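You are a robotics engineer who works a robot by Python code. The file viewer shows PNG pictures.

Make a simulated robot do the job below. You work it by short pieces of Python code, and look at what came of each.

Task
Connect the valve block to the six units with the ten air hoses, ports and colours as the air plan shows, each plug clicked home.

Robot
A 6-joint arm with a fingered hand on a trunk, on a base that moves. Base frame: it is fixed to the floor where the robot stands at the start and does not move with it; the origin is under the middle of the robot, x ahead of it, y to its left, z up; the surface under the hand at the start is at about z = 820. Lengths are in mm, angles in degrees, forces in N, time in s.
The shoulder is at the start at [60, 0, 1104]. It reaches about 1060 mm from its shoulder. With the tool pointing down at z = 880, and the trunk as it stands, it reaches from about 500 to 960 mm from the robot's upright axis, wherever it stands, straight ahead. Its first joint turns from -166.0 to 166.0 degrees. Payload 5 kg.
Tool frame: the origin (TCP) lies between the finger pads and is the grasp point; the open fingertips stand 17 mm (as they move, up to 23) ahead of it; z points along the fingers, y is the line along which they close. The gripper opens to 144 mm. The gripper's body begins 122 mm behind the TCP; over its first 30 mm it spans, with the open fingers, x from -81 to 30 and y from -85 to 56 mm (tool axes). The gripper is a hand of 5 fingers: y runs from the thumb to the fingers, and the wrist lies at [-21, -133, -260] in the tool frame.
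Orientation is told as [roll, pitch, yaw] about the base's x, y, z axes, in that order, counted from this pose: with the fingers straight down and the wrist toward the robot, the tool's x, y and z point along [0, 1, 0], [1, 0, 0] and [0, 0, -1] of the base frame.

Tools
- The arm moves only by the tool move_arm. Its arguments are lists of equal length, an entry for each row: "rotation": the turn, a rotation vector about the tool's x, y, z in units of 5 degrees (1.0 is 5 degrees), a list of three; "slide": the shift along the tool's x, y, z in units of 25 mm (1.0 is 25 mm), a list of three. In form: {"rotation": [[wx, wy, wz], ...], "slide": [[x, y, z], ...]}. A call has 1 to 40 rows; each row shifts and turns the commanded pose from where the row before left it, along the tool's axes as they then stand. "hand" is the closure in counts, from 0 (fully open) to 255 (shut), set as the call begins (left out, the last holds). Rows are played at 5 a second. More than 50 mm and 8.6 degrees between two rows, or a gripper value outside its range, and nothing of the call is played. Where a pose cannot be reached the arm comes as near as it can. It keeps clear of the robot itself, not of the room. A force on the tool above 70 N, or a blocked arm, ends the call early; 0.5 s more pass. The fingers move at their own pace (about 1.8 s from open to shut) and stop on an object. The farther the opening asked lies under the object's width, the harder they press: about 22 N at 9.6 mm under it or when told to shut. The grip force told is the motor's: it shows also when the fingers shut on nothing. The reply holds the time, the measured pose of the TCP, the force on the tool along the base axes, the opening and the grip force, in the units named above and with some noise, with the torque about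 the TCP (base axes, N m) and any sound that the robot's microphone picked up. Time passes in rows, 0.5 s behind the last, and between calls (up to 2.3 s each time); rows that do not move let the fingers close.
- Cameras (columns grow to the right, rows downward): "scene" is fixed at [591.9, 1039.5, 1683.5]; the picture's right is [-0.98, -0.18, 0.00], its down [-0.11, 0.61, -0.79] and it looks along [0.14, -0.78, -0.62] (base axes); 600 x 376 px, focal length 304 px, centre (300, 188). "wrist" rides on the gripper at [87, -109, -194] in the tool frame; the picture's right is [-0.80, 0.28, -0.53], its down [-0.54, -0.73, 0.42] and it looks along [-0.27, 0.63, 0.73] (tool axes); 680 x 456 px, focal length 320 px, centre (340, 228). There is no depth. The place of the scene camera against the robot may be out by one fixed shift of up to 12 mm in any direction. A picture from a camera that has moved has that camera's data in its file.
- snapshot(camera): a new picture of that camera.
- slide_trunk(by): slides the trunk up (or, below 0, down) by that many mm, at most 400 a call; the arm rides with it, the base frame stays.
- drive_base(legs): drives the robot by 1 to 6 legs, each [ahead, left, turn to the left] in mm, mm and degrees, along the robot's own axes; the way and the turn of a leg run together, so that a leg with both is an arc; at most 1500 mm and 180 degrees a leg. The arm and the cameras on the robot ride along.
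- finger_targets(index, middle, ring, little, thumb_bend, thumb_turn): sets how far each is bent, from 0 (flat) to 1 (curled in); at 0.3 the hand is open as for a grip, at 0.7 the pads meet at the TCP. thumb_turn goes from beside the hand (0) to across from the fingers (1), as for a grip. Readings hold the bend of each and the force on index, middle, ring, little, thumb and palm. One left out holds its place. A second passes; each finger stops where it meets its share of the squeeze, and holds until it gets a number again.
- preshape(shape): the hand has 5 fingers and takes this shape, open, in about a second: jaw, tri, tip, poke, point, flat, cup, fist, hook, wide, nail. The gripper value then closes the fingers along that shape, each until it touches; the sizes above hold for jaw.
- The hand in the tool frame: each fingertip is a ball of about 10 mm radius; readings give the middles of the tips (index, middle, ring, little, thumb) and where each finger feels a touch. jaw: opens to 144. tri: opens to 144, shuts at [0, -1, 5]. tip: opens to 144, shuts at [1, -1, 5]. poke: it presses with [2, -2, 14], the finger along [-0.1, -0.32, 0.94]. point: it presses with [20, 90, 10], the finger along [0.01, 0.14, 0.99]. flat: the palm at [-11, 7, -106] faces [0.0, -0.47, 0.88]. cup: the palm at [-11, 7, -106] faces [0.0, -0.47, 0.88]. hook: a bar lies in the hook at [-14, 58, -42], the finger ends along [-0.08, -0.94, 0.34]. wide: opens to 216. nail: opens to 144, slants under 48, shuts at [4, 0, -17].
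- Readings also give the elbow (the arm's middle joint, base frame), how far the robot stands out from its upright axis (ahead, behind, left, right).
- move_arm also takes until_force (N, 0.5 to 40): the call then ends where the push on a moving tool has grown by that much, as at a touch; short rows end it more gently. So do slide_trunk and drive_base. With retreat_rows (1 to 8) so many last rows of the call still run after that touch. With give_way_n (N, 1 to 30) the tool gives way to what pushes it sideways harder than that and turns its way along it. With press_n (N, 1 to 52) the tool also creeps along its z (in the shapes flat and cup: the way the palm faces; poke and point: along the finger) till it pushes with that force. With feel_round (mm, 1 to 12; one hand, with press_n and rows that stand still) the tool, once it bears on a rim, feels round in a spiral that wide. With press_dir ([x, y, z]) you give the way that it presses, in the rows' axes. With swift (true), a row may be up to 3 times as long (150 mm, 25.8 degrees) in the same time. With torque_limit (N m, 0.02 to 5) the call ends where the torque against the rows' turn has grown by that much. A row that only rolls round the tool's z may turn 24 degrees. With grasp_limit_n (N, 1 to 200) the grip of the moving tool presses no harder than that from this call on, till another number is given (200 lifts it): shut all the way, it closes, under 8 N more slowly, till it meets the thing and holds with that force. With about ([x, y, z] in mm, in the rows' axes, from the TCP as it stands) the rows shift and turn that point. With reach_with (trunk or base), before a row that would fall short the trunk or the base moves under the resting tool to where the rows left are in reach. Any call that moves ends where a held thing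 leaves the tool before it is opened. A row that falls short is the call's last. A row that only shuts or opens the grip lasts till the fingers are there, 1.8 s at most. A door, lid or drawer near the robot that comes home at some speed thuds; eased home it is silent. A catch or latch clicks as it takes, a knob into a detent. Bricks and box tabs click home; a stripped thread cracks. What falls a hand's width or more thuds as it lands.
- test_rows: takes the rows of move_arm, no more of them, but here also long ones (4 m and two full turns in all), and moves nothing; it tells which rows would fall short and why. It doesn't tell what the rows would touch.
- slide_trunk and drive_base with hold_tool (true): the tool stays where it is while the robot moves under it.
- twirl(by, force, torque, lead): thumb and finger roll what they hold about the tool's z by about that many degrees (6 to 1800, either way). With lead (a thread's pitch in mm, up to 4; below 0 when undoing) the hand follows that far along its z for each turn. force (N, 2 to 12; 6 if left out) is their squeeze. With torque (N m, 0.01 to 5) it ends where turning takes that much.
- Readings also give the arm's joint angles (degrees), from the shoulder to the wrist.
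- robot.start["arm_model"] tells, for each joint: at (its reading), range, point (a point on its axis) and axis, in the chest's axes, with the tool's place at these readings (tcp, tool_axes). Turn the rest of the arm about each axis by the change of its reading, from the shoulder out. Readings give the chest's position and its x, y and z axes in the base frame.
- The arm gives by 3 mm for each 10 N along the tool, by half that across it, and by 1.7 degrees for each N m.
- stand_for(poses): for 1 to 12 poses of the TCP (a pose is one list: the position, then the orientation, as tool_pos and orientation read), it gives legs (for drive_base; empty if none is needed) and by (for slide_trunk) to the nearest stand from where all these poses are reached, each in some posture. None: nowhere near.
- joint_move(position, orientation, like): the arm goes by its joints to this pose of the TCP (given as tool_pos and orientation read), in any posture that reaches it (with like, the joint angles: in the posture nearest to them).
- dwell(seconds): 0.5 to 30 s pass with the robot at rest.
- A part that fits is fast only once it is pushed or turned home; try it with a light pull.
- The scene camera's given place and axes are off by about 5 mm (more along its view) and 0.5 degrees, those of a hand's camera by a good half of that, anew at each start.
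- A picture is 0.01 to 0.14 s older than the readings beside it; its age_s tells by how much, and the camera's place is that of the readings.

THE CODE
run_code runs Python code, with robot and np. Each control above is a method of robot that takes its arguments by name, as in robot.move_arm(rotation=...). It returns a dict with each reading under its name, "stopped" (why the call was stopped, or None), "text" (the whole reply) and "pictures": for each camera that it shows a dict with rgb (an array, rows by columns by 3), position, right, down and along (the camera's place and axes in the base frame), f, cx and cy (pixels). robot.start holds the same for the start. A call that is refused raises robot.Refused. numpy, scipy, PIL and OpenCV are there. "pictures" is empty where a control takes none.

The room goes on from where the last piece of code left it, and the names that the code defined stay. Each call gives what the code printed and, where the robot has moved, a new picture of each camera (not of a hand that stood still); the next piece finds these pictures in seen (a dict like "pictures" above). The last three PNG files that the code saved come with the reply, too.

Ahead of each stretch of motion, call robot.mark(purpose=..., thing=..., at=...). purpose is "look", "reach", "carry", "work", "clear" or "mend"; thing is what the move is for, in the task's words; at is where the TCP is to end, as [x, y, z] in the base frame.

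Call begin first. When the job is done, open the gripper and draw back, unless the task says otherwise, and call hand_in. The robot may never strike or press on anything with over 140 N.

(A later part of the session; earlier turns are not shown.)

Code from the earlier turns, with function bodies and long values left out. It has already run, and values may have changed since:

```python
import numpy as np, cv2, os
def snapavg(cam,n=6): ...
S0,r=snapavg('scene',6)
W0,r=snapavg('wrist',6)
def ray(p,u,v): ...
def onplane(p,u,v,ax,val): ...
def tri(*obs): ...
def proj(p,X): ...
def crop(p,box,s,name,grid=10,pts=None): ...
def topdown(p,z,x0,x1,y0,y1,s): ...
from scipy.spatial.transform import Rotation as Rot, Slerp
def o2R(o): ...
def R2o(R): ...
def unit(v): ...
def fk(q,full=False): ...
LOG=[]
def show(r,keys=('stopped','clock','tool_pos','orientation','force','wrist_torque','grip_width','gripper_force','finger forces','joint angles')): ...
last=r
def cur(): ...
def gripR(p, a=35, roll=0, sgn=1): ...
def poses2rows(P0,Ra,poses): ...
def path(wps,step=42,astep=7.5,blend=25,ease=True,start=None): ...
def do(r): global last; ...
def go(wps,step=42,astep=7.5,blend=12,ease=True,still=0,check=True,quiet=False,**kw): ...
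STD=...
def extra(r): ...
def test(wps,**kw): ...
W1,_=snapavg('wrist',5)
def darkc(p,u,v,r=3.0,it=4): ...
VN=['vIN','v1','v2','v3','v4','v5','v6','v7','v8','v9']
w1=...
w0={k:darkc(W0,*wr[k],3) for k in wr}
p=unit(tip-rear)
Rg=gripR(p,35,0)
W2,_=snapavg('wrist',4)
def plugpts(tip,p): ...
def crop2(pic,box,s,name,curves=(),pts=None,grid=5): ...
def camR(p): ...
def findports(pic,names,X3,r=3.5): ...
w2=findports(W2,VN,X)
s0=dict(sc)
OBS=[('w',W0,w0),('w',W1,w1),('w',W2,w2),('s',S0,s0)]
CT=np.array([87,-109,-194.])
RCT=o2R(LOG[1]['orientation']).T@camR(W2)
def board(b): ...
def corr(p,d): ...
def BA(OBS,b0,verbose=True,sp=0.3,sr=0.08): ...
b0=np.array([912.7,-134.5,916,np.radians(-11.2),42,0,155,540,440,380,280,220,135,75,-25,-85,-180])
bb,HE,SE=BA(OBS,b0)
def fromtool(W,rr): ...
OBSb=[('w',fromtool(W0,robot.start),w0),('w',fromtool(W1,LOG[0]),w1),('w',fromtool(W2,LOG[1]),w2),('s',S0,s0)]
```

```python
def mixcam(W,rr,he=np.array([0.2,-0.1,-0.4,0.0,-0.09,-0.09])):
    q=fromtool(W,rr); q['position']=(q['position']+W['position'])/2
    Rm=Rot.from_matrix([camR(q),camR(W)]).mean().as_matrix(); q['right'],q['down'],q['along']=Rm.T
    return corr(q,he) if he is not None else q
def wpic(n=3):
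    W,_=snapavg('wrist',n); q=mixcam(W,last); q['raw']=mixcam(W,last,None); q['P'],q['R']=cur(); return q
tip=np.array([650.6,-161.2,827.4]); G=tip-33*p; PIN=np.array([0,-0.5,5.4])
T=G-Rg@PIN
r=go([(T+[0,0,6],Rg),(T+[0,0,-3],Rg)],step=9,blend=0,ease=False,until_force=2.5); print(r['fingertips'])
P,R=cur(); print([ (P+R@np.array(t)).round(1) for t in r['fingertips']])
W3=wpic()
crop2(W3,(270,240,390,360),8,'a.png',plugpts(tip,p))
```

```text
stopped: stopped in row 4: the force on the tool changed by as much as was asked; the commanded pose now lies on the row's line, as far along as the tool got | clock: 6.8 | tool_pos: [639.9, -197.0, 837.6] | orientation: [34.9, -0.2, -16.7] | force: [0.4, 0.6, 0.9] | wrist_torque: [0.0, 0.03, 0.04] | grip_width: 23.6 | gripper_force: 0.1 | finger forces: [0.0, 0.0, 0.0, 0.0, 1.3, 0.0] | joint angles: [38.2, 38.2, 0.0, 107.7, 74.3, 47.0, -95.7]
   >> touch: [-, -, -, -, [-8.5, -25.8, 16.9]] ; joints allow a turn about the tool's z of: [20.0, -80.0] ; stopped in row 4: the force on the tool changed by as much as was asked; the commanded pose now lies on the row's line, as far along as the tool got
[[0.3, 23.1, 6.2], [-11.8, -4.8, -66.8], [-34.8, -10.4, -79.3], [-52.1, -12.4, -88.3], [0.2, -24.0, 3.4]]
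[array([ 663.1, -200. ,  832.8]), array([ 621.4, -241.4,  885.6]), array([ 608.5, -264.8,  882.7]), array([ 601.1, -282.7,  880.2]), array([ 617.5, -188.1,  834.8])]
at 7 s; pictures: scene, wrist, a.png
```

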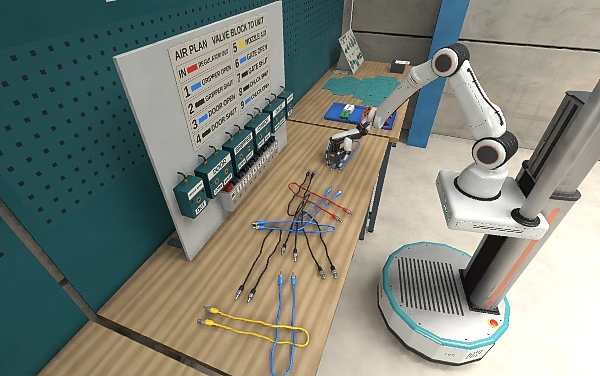

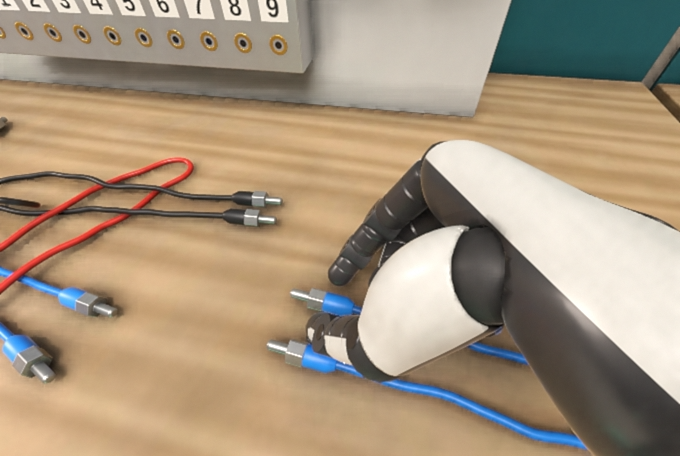

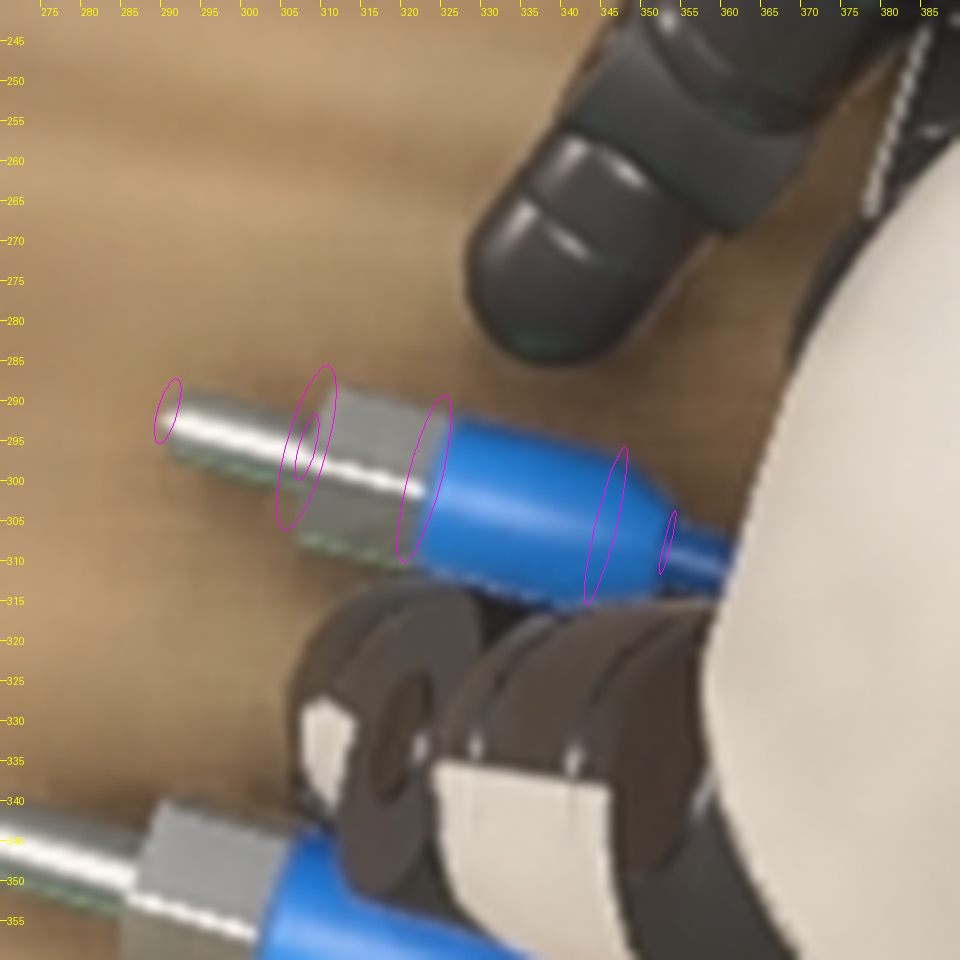

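```python
for s in(3.5,-3.5): print(s,gripR(p,35,s)[:,1])
ROLL=3.5 if gripR(p,35,3.5)[2,1]<0 else -3.5
Rg=gripR(p,35,ROLL)
P,R=cur(); th=np.array([0,-24,4.]); 
T=P+R@th-Rg@th+np.array([-0.6,0,0])
r=go([(T,Rg)],blend=0,ease=False); print(r['fingertips'])
r=do(robot.move_arm(rotation=[[0,0,0]]*3,slide=[[0,0,0]]*3,hand=255)); print(r['text'])
W4=wpic()
crop2(W4,(270,240,390,360),8,'a.png',plugpts(tip,p))
```

```text
3.5 [ 0.96 -0.29 -0.06]
-3.5 [ 0.96 -0.29  0.06]
stopped: None | clock: 7.4 | tool_pos: [640.4, -197.2, 838.1] | orientation: [35.0, 3.6, -16.3] | force: [1.4, 0.1, 3.8] | wrist_torque: [-0.05, -0.1, 0.04] | grip_width: 23.6 | gripper_force: 0.0 | finger forces: [4.4, 0.1, 0.0, 0.0, 0.0, 0.1] | joint angles: [37.8, 38.7, 0.0, 104.8, 66.6, 46.6, -86.2]
   >> touch: [[-7.1, 23.9, 16.2], -, -, -, -] ; joints allow a turn about the tool's z of: [20.0, -90.0]
[[0.3, 23.1, 6.2], [-11.8, -4.8, -66.8], [-34.8, -10.4, -79.3], [-52.1, -12.4, -88.3], [0.2, -24.0, 3.4]]
clock: 8.7
tool_pos: [639.8, -197.2, 837.2]
orientation: [34.9, 3.7, -16.3]
force: [1.1, 0.2, 2.8]
mean force: [1.18, -0.27, 3.43]
wrist_torque: [0.0, -0.02, -0.01]
grip_width: 5.8
gripper_force: 4.7
shape: tip
bend: [0.67, 0.95, 0.97, 0.98, 0.68, 1.0]
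finger forces: [6.6, 0.0, 0.1, 0.0, 5.2, 0.0]
fingertips: [[0.8, 13.1, 5.9], [-11.5, -4.5, -70.7], [-34.9, -10.1, -82.9], [-50.7, -11.3, -91.1], [-1.0, -15.2, 3.9]]
touch: [[-2.1, 7.1, 10.2], -, -, -, [-2.1, -6.8, 6.8]]
joint angles: [37.7, 38.7, 0.0, 104.9, 66.6, 46.5, -86.2]
elbow: [260.7, -154.7, 1354.1]
joints allow a turn about the tool's z of: [20.0, -90.0]
trunk travel left (down, up): [-513.0, 77.0]
robot x, y, heading: [1.3, -1.9, 0.0]
stands out: [689.0, 319.0, 319.0, 390.0]
chest position: [1.5, -0.5, 1105.0]
chest axes: [[1.0, 0.0, -0.001], [0.0, 1.0, 0.0005], [0.001, -0.0005, 1.0]]
at 9 s; pictures: scene, wrist, a.png
```

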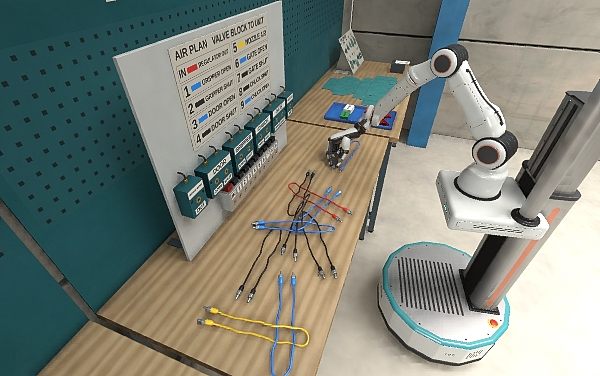

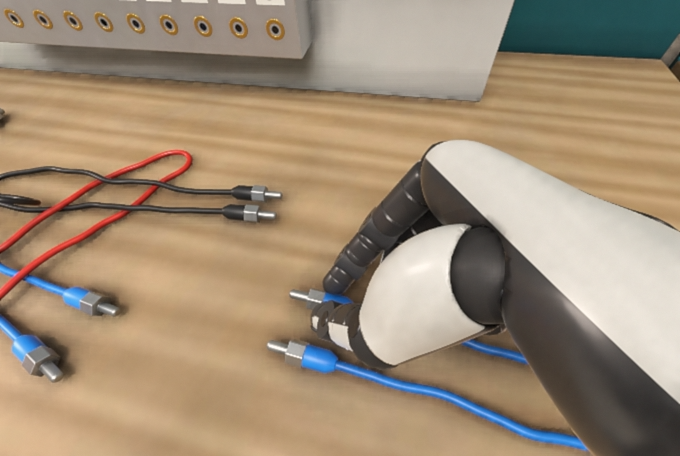

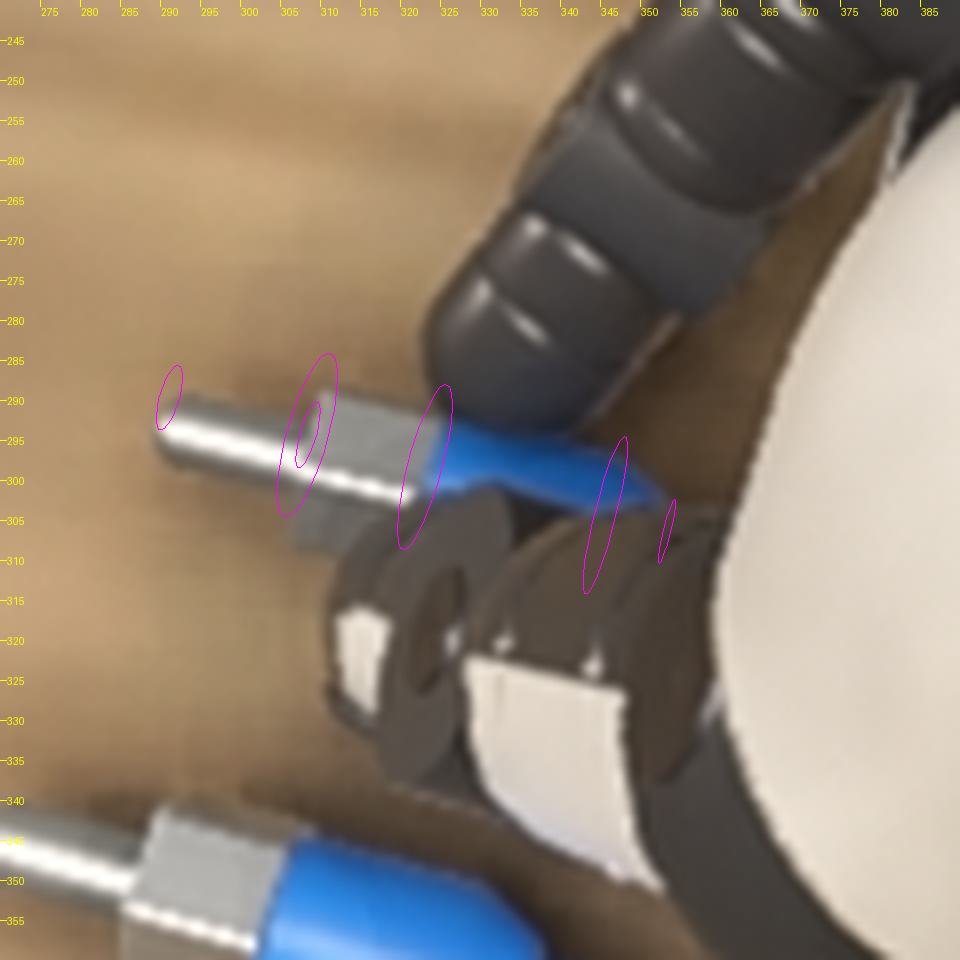

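```python
K2=('stopped','clock','tool_pos','orientation','force','mean force','wrist_torque','grip_width','gripper_force','finger forces','fingertips','touch')
def show(r,keys=K2):
    print(' | '.join(f"{k}: {r.get(k)}" for k in keys if k in r and not(k=='stopped')))
STD=STD+('mean force','touch','joints allow a turn about the tool\'s z of')
r=do(robot.dwell(seconds=0.6)); show(r); print(extra(r))
W4=wpic()
crop2(W4,(270,240,390,360),8,'a.png',plugpts(tip,p))
```

```text
clock: 9.3 | tool_pos: [639.9, -197.3, 837.3] | orientation: [34.9, 3.7, -16.3] | force: [0.5, -1.0, 2.2] | mean force: [0.74, 0.12, 3.3] | wrist_torque: [-0.01, -0.02, -0.02] | grip_width: 5.9 | gripper_force: 4.6 | finger forces: [6.7, 0.0, 0.0, 0.0, 5.3, 0.0] | fingertips: [[0.8, 13.1, 5.9], [-12.6, -4.5, -72.1], [-34.9, -10.1, -82.9], [-50.7, -10.8, -91.9], [-1.0, -15.2, 3.9]] | touch: [[-1.0, 7.9, 10.0], None, None, None, [-2.3, -7.3, 8.1]]
at 9 s; pictures: scene, wrist, a.png
```

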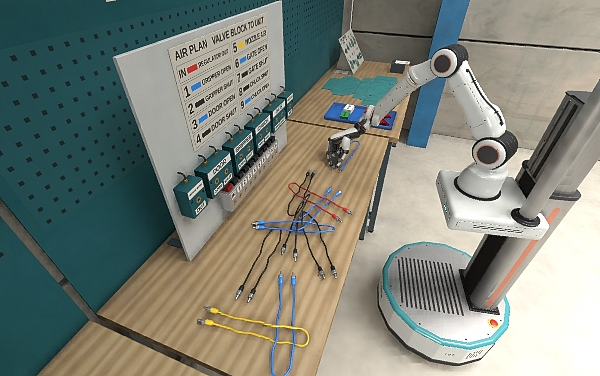

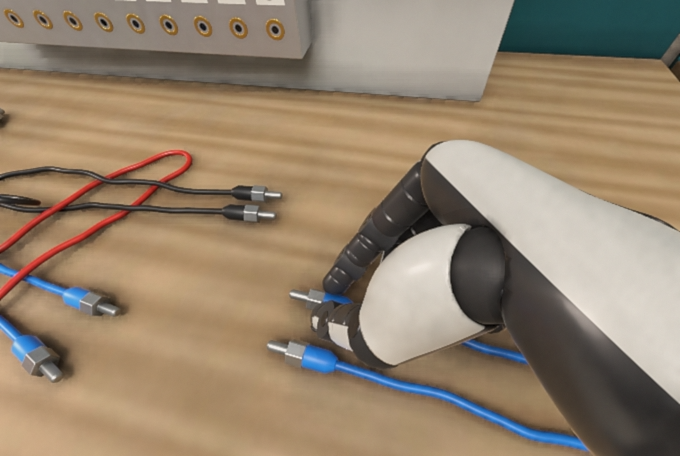

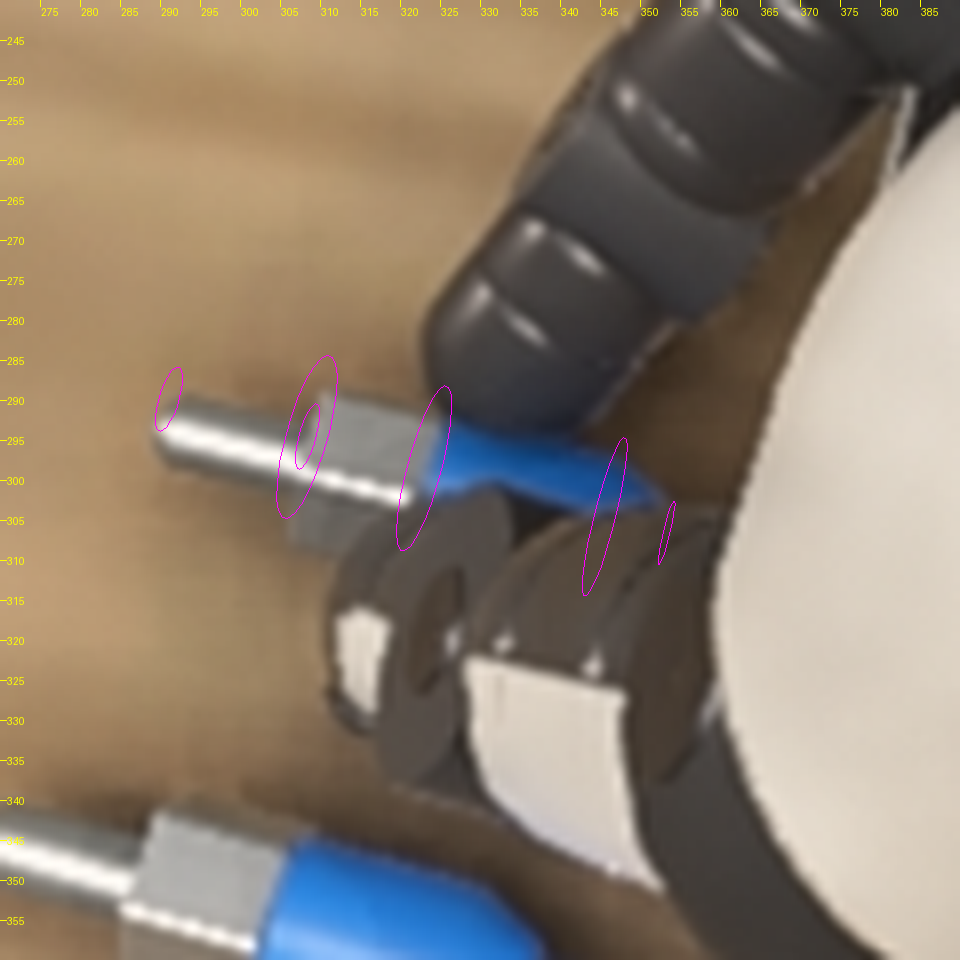

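```python
PORT,NB,UB=board(np.concatenate([[911.5,-133.6,916.2,np.radians(-11.04),41.95,-0.3,155.0],[553.5,453.5,393.5,293.5,233.5,134,74,-26,-86,-180.5]]))
UP=np.array([0,0,1.])
robot.mark(purpose='carry',thing='blue hose plug to valve port 9',at=(PORT['v9']-22*NB+7*UP).round().tolist())
P,R=cur()
r=go([(P+[0,0,8],R),(P+[0,0,45],R)],step=14,blend=0,hand=255,grasp_limit_n=200)
W5=wpic()
crop2(W5,(270,240,390,360),8,'a.png')
```

```text
clock: 10.5 | tool_pos: [639.7, -196.8, 857.6] | orientation: [35.0, 3.7, -16.2] | force: [0.4, 0.4, 0.2] | wrist_torque: [-0.01, 0.03, -0.01] | grip_width: 0.0 | gripper_force: 10.6 | finger forces: [0.0, 0.1, 0.1, 0.0, 0.1, 0.0] | fingertips: [[2.1, 8.3, 6.5], [-12.1, -4.7, -67.5], [-35.2, -10.1, -78.9], [-52.0, -10.9, -87.9], [-0.2, -11.6, 5.2]]
   >> stopped in row 4: the held thing left the tool; the commanded pose is now the measured one
at 10 s; pictures: scene, wrist, a.png
```

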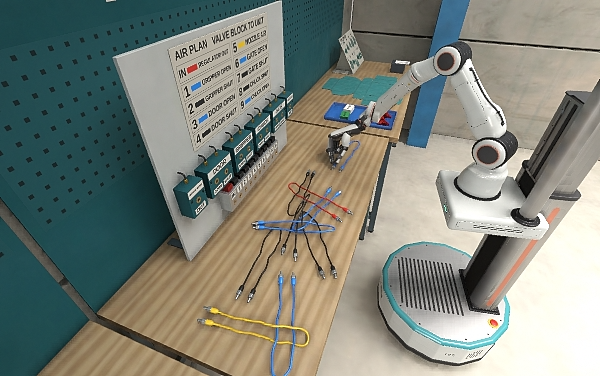

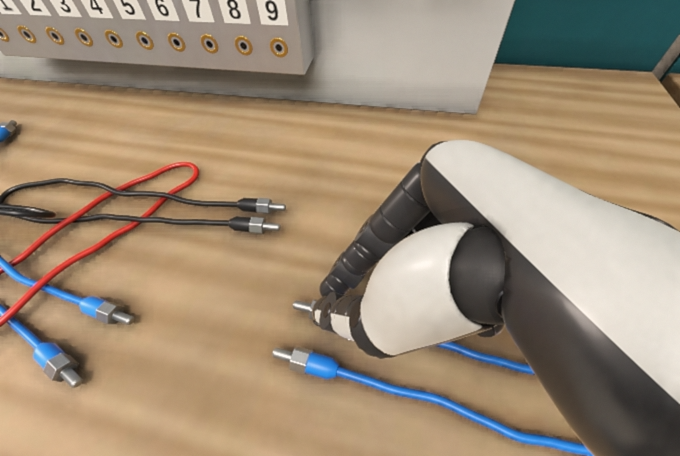

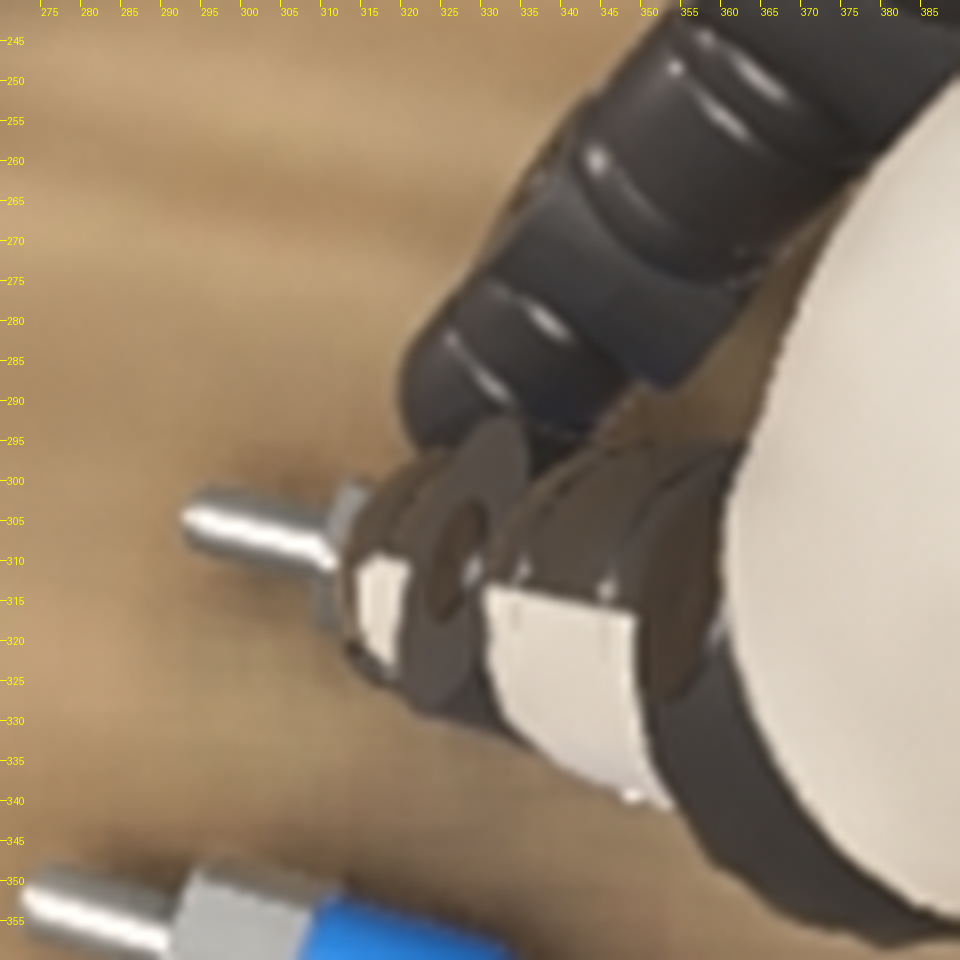

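```python
SE=np.array([1.4,8.5,-4.5,-0.68,0.125,0.26])
def spic(n=4): return corr(snapavg('scene',n)[0],SE)
S5=spic(6)
P,R=cur()
pts=[proj(S5,W5['position']),proj(S5,P),proj(S5,P+R@[-21,-133,-260]),proj(S5,P+R@[34,0,-122]),proj(S5,P+R@[-82,0,-122])]
print(pts)
crop(S5,(315,90,405,180),11,'a.png',pts=pts)
S0c=corr(S0,SE);P=np.array(robot.start['tool_pos']);R=o2R(robot.start['orientation'])
pts=[proj(S0c,W0['position']),proj(S0c,P),proj(S0c,P+R@[-21,-133,-260])]
crop(S0c,(350,5,460,105),10,'b.png',pts=pts)
```

```text
[array([361.39, 120.78]), array([334.29, 160.99]), array([374.17, 112.09]), array([337.71, 135.04]), array([344.14, 138.61])]
at 10 s; pictures: a.png, b.png
```

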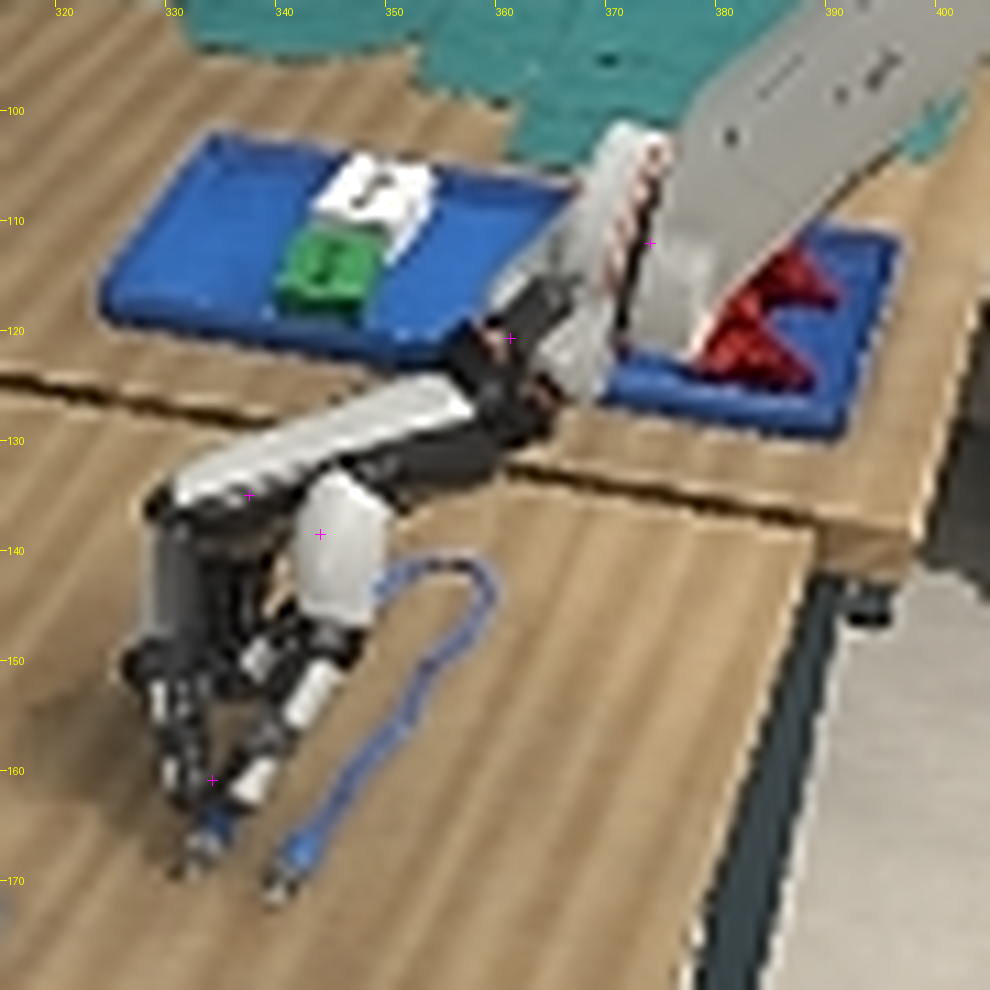

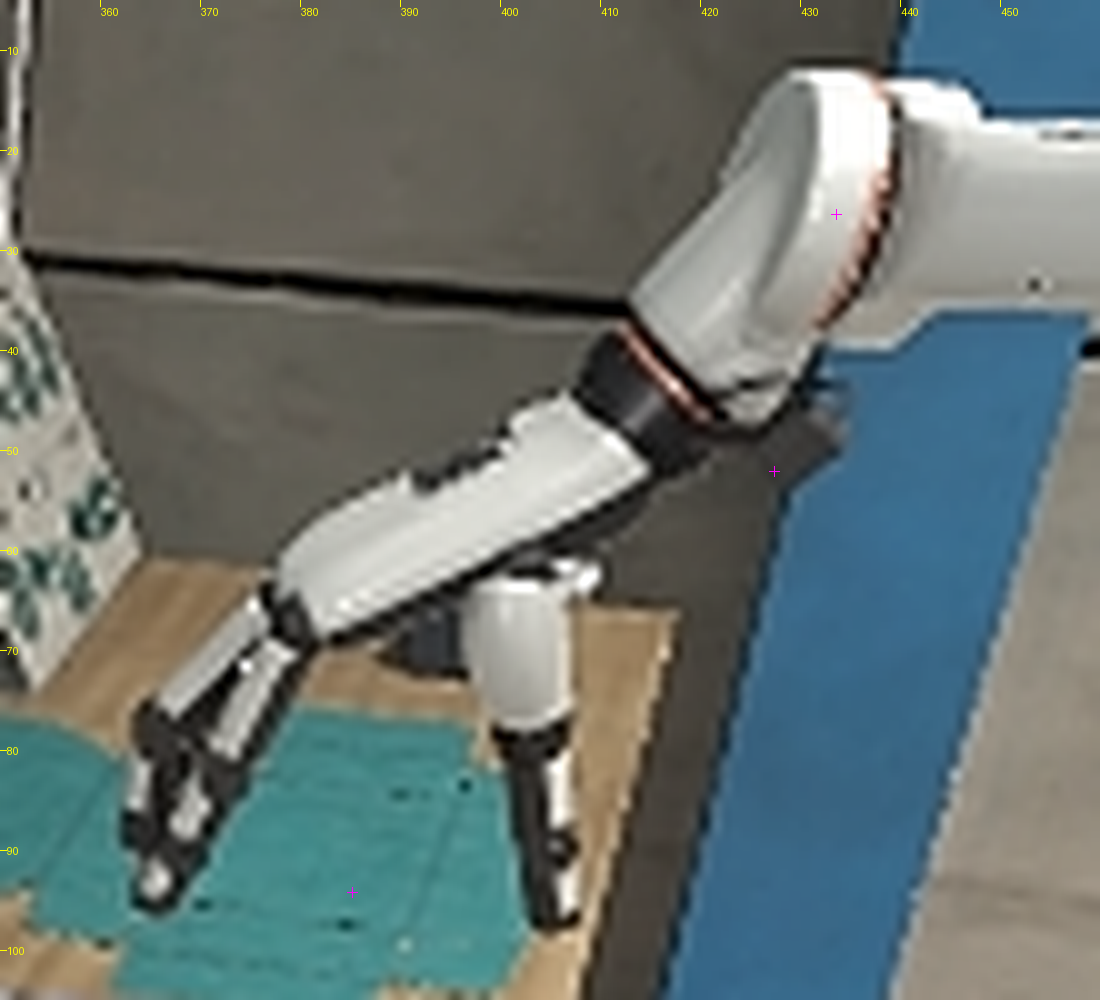

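```python
robot.mark(purpose='mend',thing='blue hose plug',at=[640,-195,828])
P,R=cur()
r=go([(P+[0,0,14],R)],blend=0,hand=200)
r=do(robot.preshape(shape='nail')); show(r); print(extra(r))
r=do(robot.move_arm(rotation=[[0,0,0]],slide=[[0,0,0]],hand=205)); show(r); print(r['bend'])
W6=wpic(); S6=spic(6)
crop2(W6,(270,220,420,370),7,'a.png')
crop(S6,(315,125,365,180),18,'b.png')
```

```text
clock: 11.2 | tool_pos: [638.4, -198.1, 871.8] | orientation: [34.9, 3.7, -16.4] | force: [-0.2, 0.4, -0.2] | wrist_torque: [0.0, -0.01, 0.01] | grip_width: 20.3 | gripper_force: 0.0 | finger forces: [0.0, 0.1, 0.1, 0.1, 0.1, 0.0] | fingertips: [[1.1, 22.6, 6.3], [-12.1, -4.7, -67.5], [-35.2, -10.1, -78.9], [-52.0, -12.2, -87.9], [-0.2, -25.1, 3.6]]
clock: 12.2 | tool_pos: [638.5, -198.1, 871.6] | orientation: [34.9, 3.7, -16.4] | force: [0.2, -0.9, 0.0] | wrist_torque: [0.01, -0.04, 0.0] | grip_width: 134.3 | gripper_force: 0.0 | finger forces: [0.0, 0.0, 0.1, 0.1, 0.0, 0.0] | fingertips: [[-0.6, 78.5, 5.1], [-12.1, -4.7, -67.5], [-35.2, -10.1, -78.9], [-52.0, -12.2, -87.9], [0.0, -80.3, 3.1]]

clock: 14.4 | tool_pos: [638.5, -198.0, 871.6] | orientation: [34.9, 3.7, -16.4] | force: [-0.2, 0.1, 0.6] | mean force: [-0.23, -0.24, 0.0] | wrist_torque: [0.01, 0.01, 0.01] | grip_width: 34.0 | gripper_force: 8.7 | finger forces: [0.0, 0.0, 0.0, 0.0, 0.1, 0.1] | fingertips: [[3.1, 25.3, -16.1], [-12.1, -4.7, -67.5], [-35.2, -10.1, -78.9], [-52.0, -12.2, -87.9], [3.1, -28.0, -17.2]]
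[0.71, 0.93, 0.95, 0.96, 0.49, 1.0]
at 14 s; pictures: scene, wrist, a.png, b.png
```

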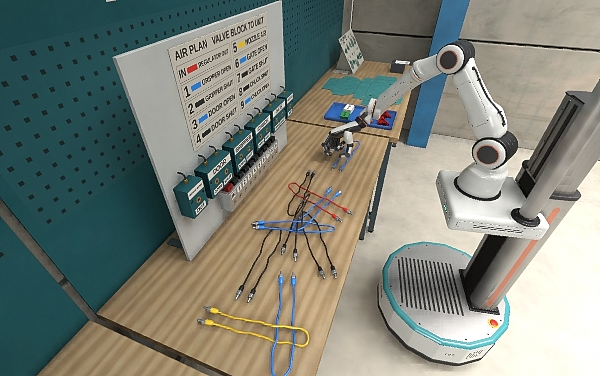

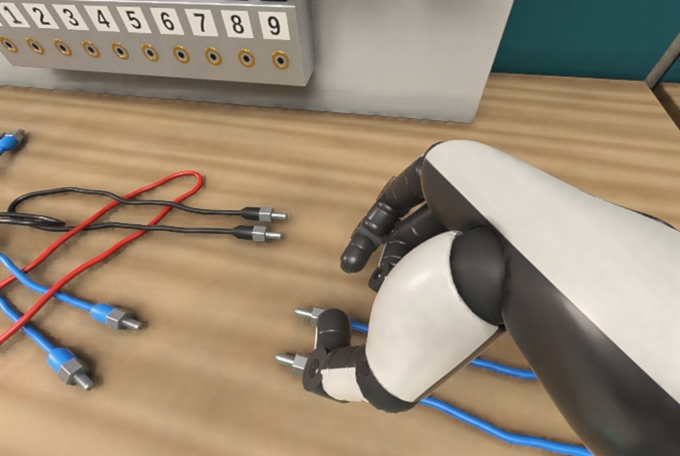

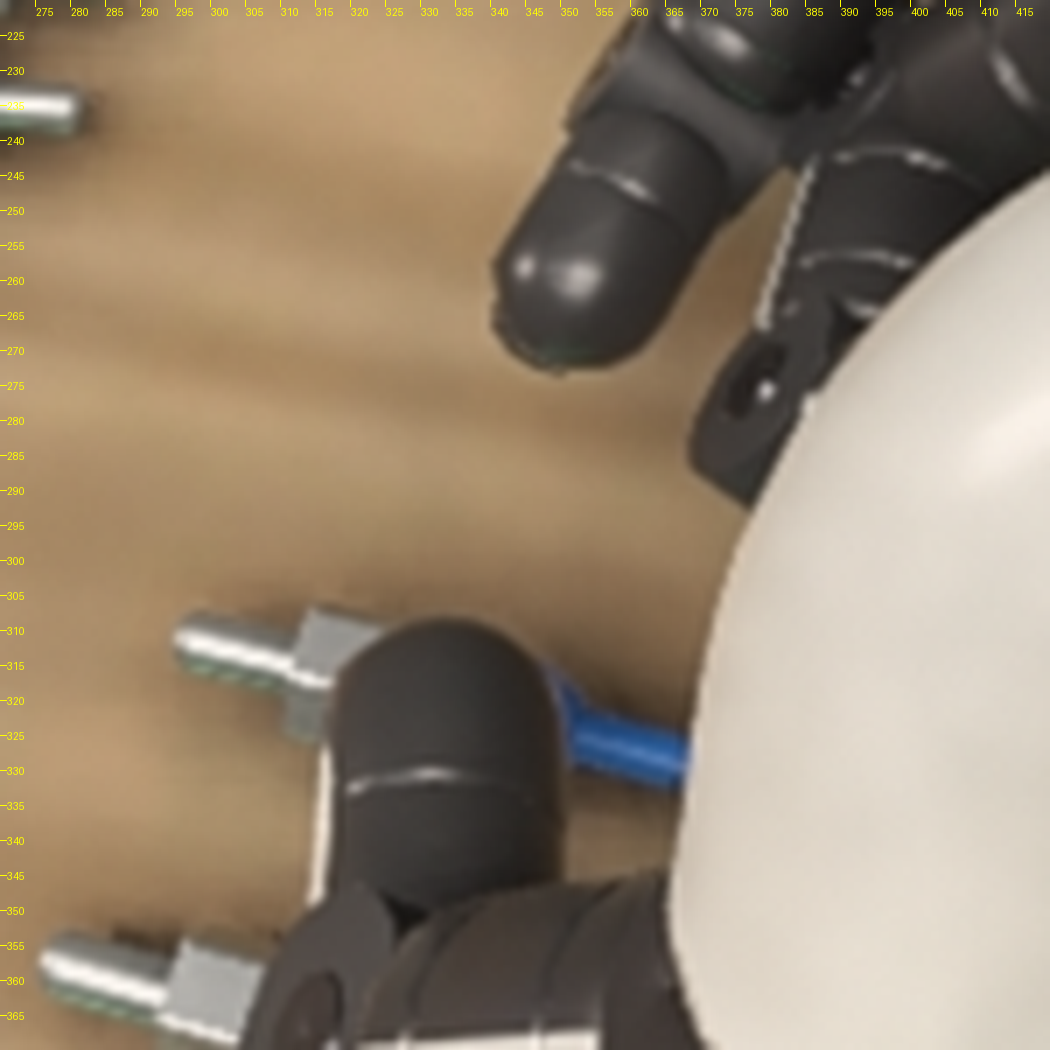

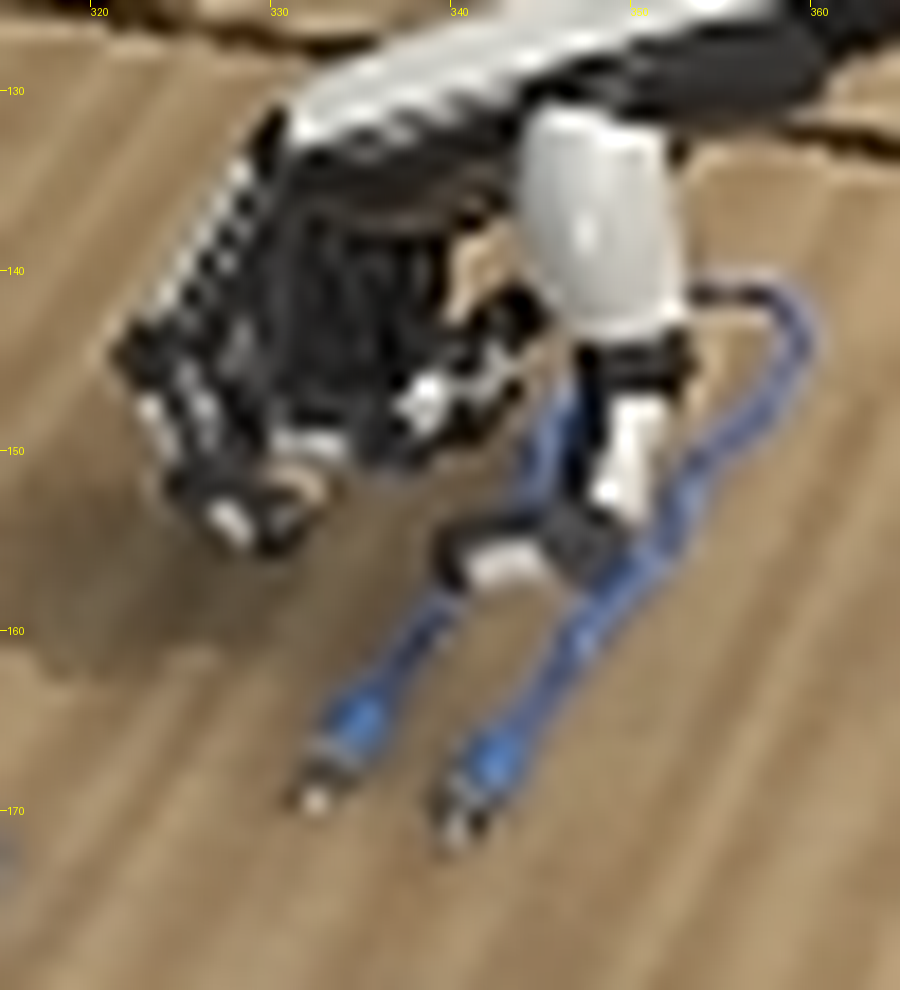

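```python
ZP=826.8
tipb=onplane(W4,266.5,343.0,2,ZP); 
tipb=np.array([611.9,-149.8,ZP]); rearb=onplane(mixcam(W2,LOG[1]),*w2['b1b_rear'],2,ZP); tb=onplane(mixcam(W2,LOG[1]),*w2['b1b_tip'],2,ZP); print(tb,rearb,np.linalg.norm(tb-rearb))
p=unit(tb-rearb); print(p)
crop2(W4,(255,320,355,390),10,'b.png',plugpts(tb,p))
A=33
Rg=gripR(p,A,0); PINN=np.array([3.1,-1.3,-13.])
T=tb-35*p-Rg@PINN; print(T)
P,R=cur()
r=go([(T+[0,0,32],Rg),(T+[0,0,16],Rg)],step=25,hand=215)
W7=wpic()
crop2(W7,(270,220,420,370),7,'a.png',plugpts(tb,p))
```

```text
[ 611.53 -149.81  826.8 ] [ 597.13 -198.45  826.8 ] 50.72805664937486
[0.28 0.96 0.  ]
[ 604.11 -179.44  814.21]
clock: 15.6 | tool_pos: [605.4, -178.6, 829.5] | orientation: [33.1, 0.1, -16.4] | force: [0.1, -0.2, -0.6] | wrist_torque: [0.02, 0.02, -0.01] | grip_width: 21.9 | gripper_force: 0.1 | finger forces: [0.0, 0.0, 0.0, 0.0, 0.0, 0.1] | fingertips: [[3.7, 22.1, -15.5], [-12.1, -4.7, -67.5], [-35.2, -10.1, -78.9], [-52.0, -12.2, -87.9], [3.2, -22.9, -17.2]]
at 16 s; pictures: scene, wrist, b.png, a.png
```

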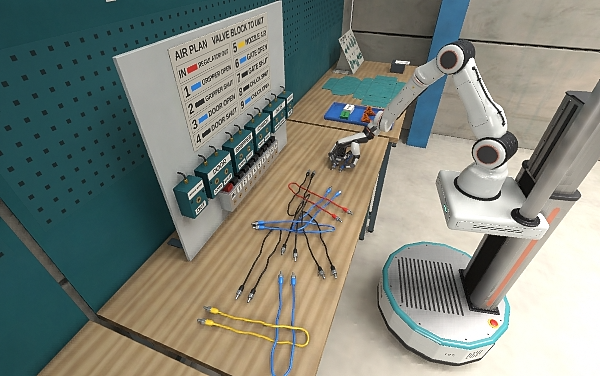

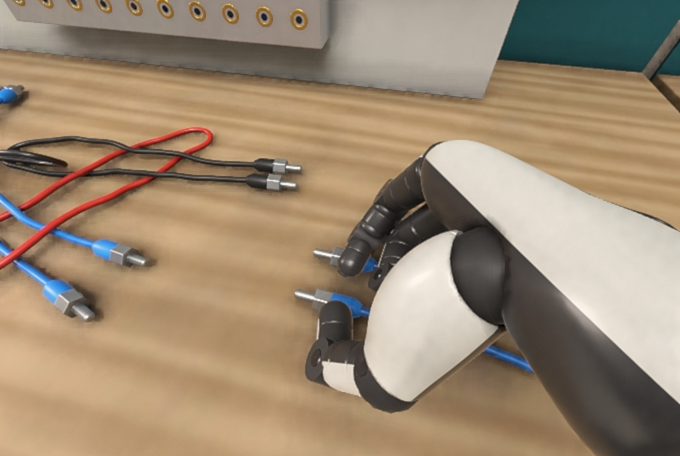

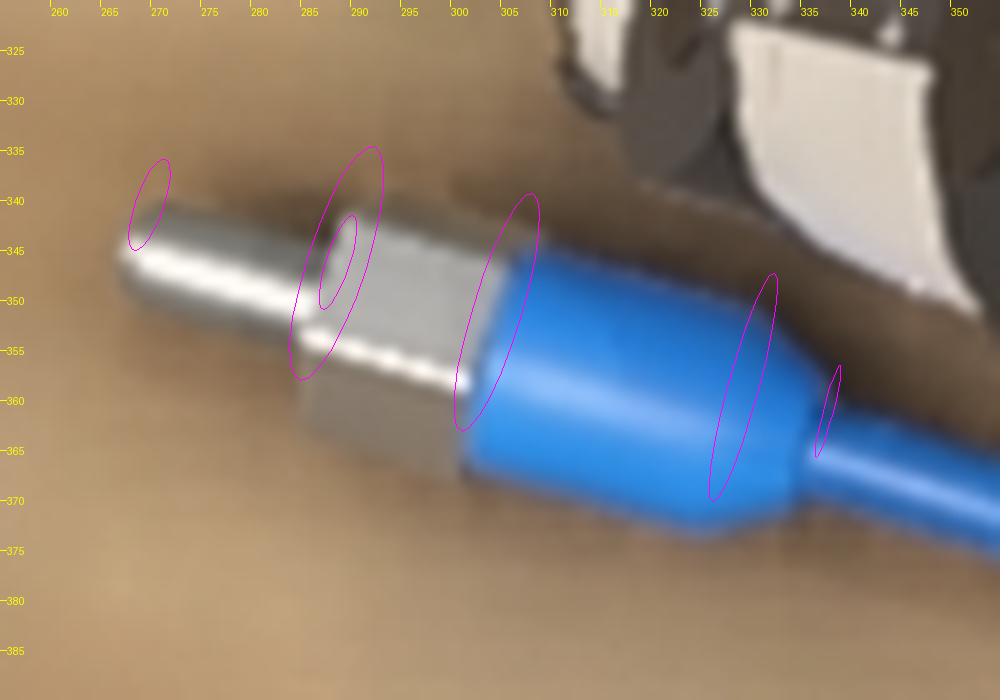

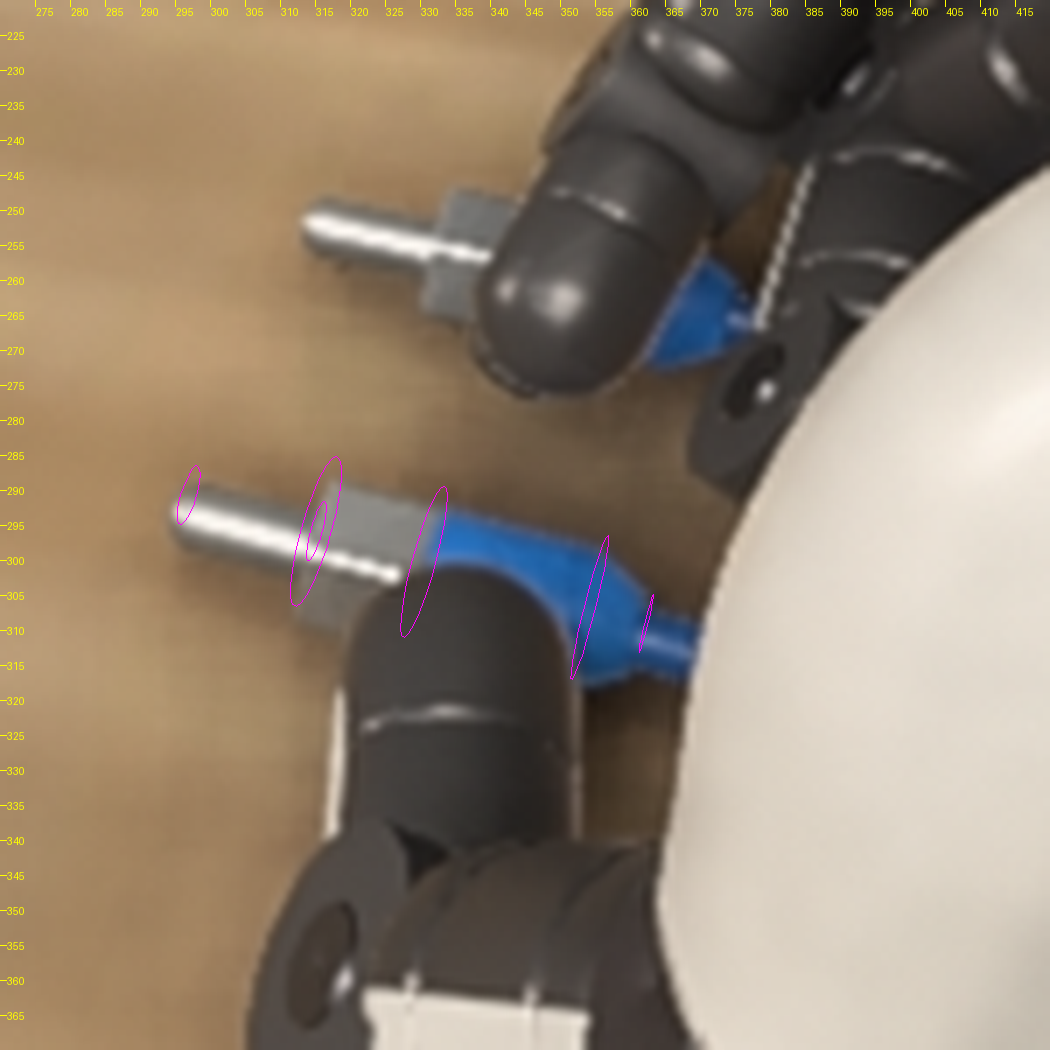

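```python
def track(ref,uv,pic,X3,h=9,s=7):
    # warp ref patch via horizontal plane through X3 and match it in pic
    u0=proj(pic,X3); up=4
    gx,gy=np.meshgrid(np.arange(-h,h+.01,1/up),np.arange(-h,h+.01,1/up))
    d=pic['along']+(u0[0]+gx-pic['cx'])[...,None]/pic['f']*pic['right']+(u0[1]+gy-pic['cy'])[...,None]/pic['f']*pic['down']
    Pw=pic['position']+d*((X3[2]-pic['position'][2])/d[...,2:3])
    m=(proj(ref,Pw)+(np.array(uv)-proj(ref,X3))-.5).astype(np.float32)
    t=cv2.remap(ref['rgb'],m[...,0],m[...,1],cv2.INTER_CUBIC)
    gx,gy=np.meshgrid(np.arange(-h-s,h+s+.01,1/up),np.arange(-h-s,h+s+.01,1/up))
    im=cv2.remap(pic['rgb'],(u0[0]+gx-.5).astype(np.float32),(u0[1]+gy-.5).astype(np.float32),cv2.INTER_CUBIC)
    c=cv2.matchTemplate(im,t,cv2.TM_CCOEFF_NORMED); j,i=np.unravel_index(c.argmax(),c.shape)
    return (u0[0]+i/up-s,u0[1]+j/up-s),float(c.max())
W2m=mixcam(W2,LOG[1])
F={k:onplane(W2m,*w2[k],2,827) for k in('k1a_tip','k1b_tip','k1a_rear','k1b_rear','b1b_tip')}
NEW=[]
for nm,W in(('W3',W3),('W4',W4),('W5',W5),('W6',W6),('W7',W7)):
    o=findports(W,VN,PORT)
    e=np.array([np.array(o[k])-proj(W,PORT[k]) for k in o]); print(nm,W['P'],'ports',e[0],e[-1],end=' ')
    for k in F:
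        uv,c=track(W2m,w2[k],W,F[k]); o[k]=uv; print(k,np.array(uv)-proj(W,F[k]),round(c,2),end=' ')
    print(); NEW.append(('w',W['raw'],o))
OBSm=[('w',mixcam(W0,robot.start,None),w0),('w',mixcam(W1,LOG[0],None),w1),('w',mixcam(W2,LOG[1],None),w2),('s',S0,s0)]+NEW
bb,HE,SE2=BA(OBSm,bb,sp=1.0,sr=0.1)
```

```text
W3 [ 639.9 -197.   837.6] ports [0.35 1.25] [-0.37  1.22] k1a_tip [-0.5  0. ] 0.96 k1b_tip [-0.25  0.25] 0.97 k1a_rear [-0.75  0.  ] 0.99 k1b_rear [-0.5  0. ] 0.98 b1b_tip [-2.    3.25] 0.98 
W4 [ 639.9 -197.3  837.3] ports [-0.23  1.12] [-0.5   1.17] k1a_tip [-0.25  0.25] 0.99 k1b_tip [-0.25  0.25] 0.99 k1a_rear [-0.5  0. ] 0.99 k1b_rear [-0.5   0.25] 0.98 b1b_tip [-2.5  4.5] 0.99 
W5 [ 639.7 -196.8  857.6] ports [-1.22 -0.32] [-1.28 -0.35] k1a_tip [-1.25 -1.  ] 0.99 k1b_tip [-1.25 -1.  ] 0.99 k1a_rear [-1.25 -1.  ] 0.99 k1b_rear [-1. -1.] 0.97 b1b_tip [-3.5  3. ] 0.99 
W6 [ 638.5 -198.   871.6] ports [ 0.15 -0.03] [-0.22 -0.18] k1a_tip [-0.25 -0.5 ] 0.97 k1b_tip [-0.25 -0.75] 0.98 k1a_rear [ 0.   -0.75] 0.98 k1b_rear [ 0.25 -0.5 ] 0.96 b1b_tip [-2.25  3.25] 0.98 
W7 [ 605.4 -178.6  829.5] ports [0.09 0.5 ] [-0.3  0.4] k1a_tip [-0.25 -0.75] 0.97 k1b_tip [ 0.   -0.75] 0.97 k1a_rear [-1.25 -1.  ] 0.97 k1b_rear [-1.5 -1. ] 0.95 b1b_tip [-2.    2.25] 0.97 
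rms [0.17, 0.32, 0.37, 0.16, 0.08, 0.19, 0.21, 0.22, 0.32]
b [ 910.03 -133.26  916.37   -0.19   41.77   -0.27  154.61  552.17  452.36  392.78  292.14  233.39  133.52   73.77  -26.16  -85.94 -180.16] -10.995300006546353
sd [1.89 0.95 1.67 0.   0.16 1.16 0.8  2.68 2.58 2.54 2.5  2.51 2.58 0.64 0.48 0.53 0.75]
he [ 0.4  -0.51 -0.67 -0.08 -0.13 -0.11] [0.65 0.83 1.65 0.13 0.1  0.12]
se [ 1.97  7.23 -3.47 -0.71  0.18  0.13] [5.77 5.18 5.16 0.21 0.23 0.24]
vn [[-0.05  0.56 -0.22 -0.05  0.04  0.03]
 [-1.4   0.19 -0.13 -0.05  0.07 -0.07]
 [-0.81  0.36  1.02  0.01 -0.01 -0.11]
 [ 0.    0.   -0.   -0.   -0.   -0.  ]
 [ 0.33 -0.11  0.69  0.01 -0.05  0.01]
 [ 0.83  0.01  0.25  0.04 -0.02 -0.  ]
 [ 0.13 -0.76 -0.75 -0.01  0.02  0.  ]
 [ 0.33  0.11 -0.69  0.05  0.03  0.06]
 [ 0.47 -0.5  -0.05  0.   -0.05  0.1 ]]
b1a_tip [ 648.85 -160.92  828.76]
b1b_rear [ 597.01 -198.18  825.61]
b1b_tip [ 608.64 -149.39  829.88]
k1a_rear [755.92 -92.29 830.43]
k1a_tip [ 750.95 -143.21  830.4 ]
k1b_rear [731.61 -89.11 830.43]
k1b_tip [ 725.34 -140.83  829.91]
at 16 s; pictures: none, as the robot has not moved
```

```python
ZP=827.5
tb=onplane(W7,270+172/7,220+512/7,2,ZP); rb=onplane(W7,270+642/7,220+643/7,2,ZP); p=unit(tb-rb); print(tb,p,np.linalg.norm(tb-rb))
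Rg=gripR(p,A,0); PINN=np.array([3.4,-0.5,-13.])
T=tb-35*p-Rg@PINN; print(T)
r=go([(T+[0,0,9],Rg),(T+[0,0,-7],Rg)],step=6,blend=0,ease=False,until_force=3)
P,R=cur(); print([ (P+R@np.array(t)).round(1) for t in r['fingertips']]); print([ (P+R@np.array(t)).round(1) for t in r.get('touch',[]) if t])
W8=wpic()
crop2(W8,(270,220,420,370),7,'a.png',plugpts(tb,p))
```

```text
[ 608.97 -148.79  827.5 ] [0.28 0.96 0.  ] 51.39297268381134
[ 600.79 -178.46  814.75]
clock: 16.7 | tool_pos: [601.9, -179.1, 827.5] | orientation: [33.0, -0.1, -16.4] | force: [0.4, -0.4, -0.1] | wrist_torque: [-0.02, -0.01, 0.01] | grip_width: 22.5 | gripper_force: 0.1 | finger forces: [0.4, 0.0, 0.0, 0.0, 0.1, 0.0] | fingertips: [[2.6, 21.4, -16.3], [-12.1, -4.7, -67.5], [-35.2, -10.1, -78.9], [-52.0, -12.2, -87.9], [3.2, -22.9, -17.2]] | touch: [[-3.9, 35.6, -12.1], None, None, None, None]
   >> stopped in row 3: the force on the tool changed by as much as was asked; the commanded pose now lies on the row's line, as far along as the tool got
[array([ 620.5, -191.6,  842.6]), array([ 584.1, -222.8,  877.5]), array([ 571.7, -245.8,  874.5]), array([ 564.3, -263.4,  872.9]), array([ 578. , -179. ,  843.6])]
[array([ 633.3, -198.6,  835.6])]
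at 17 s; pictures: scene, wrist, a.png
```

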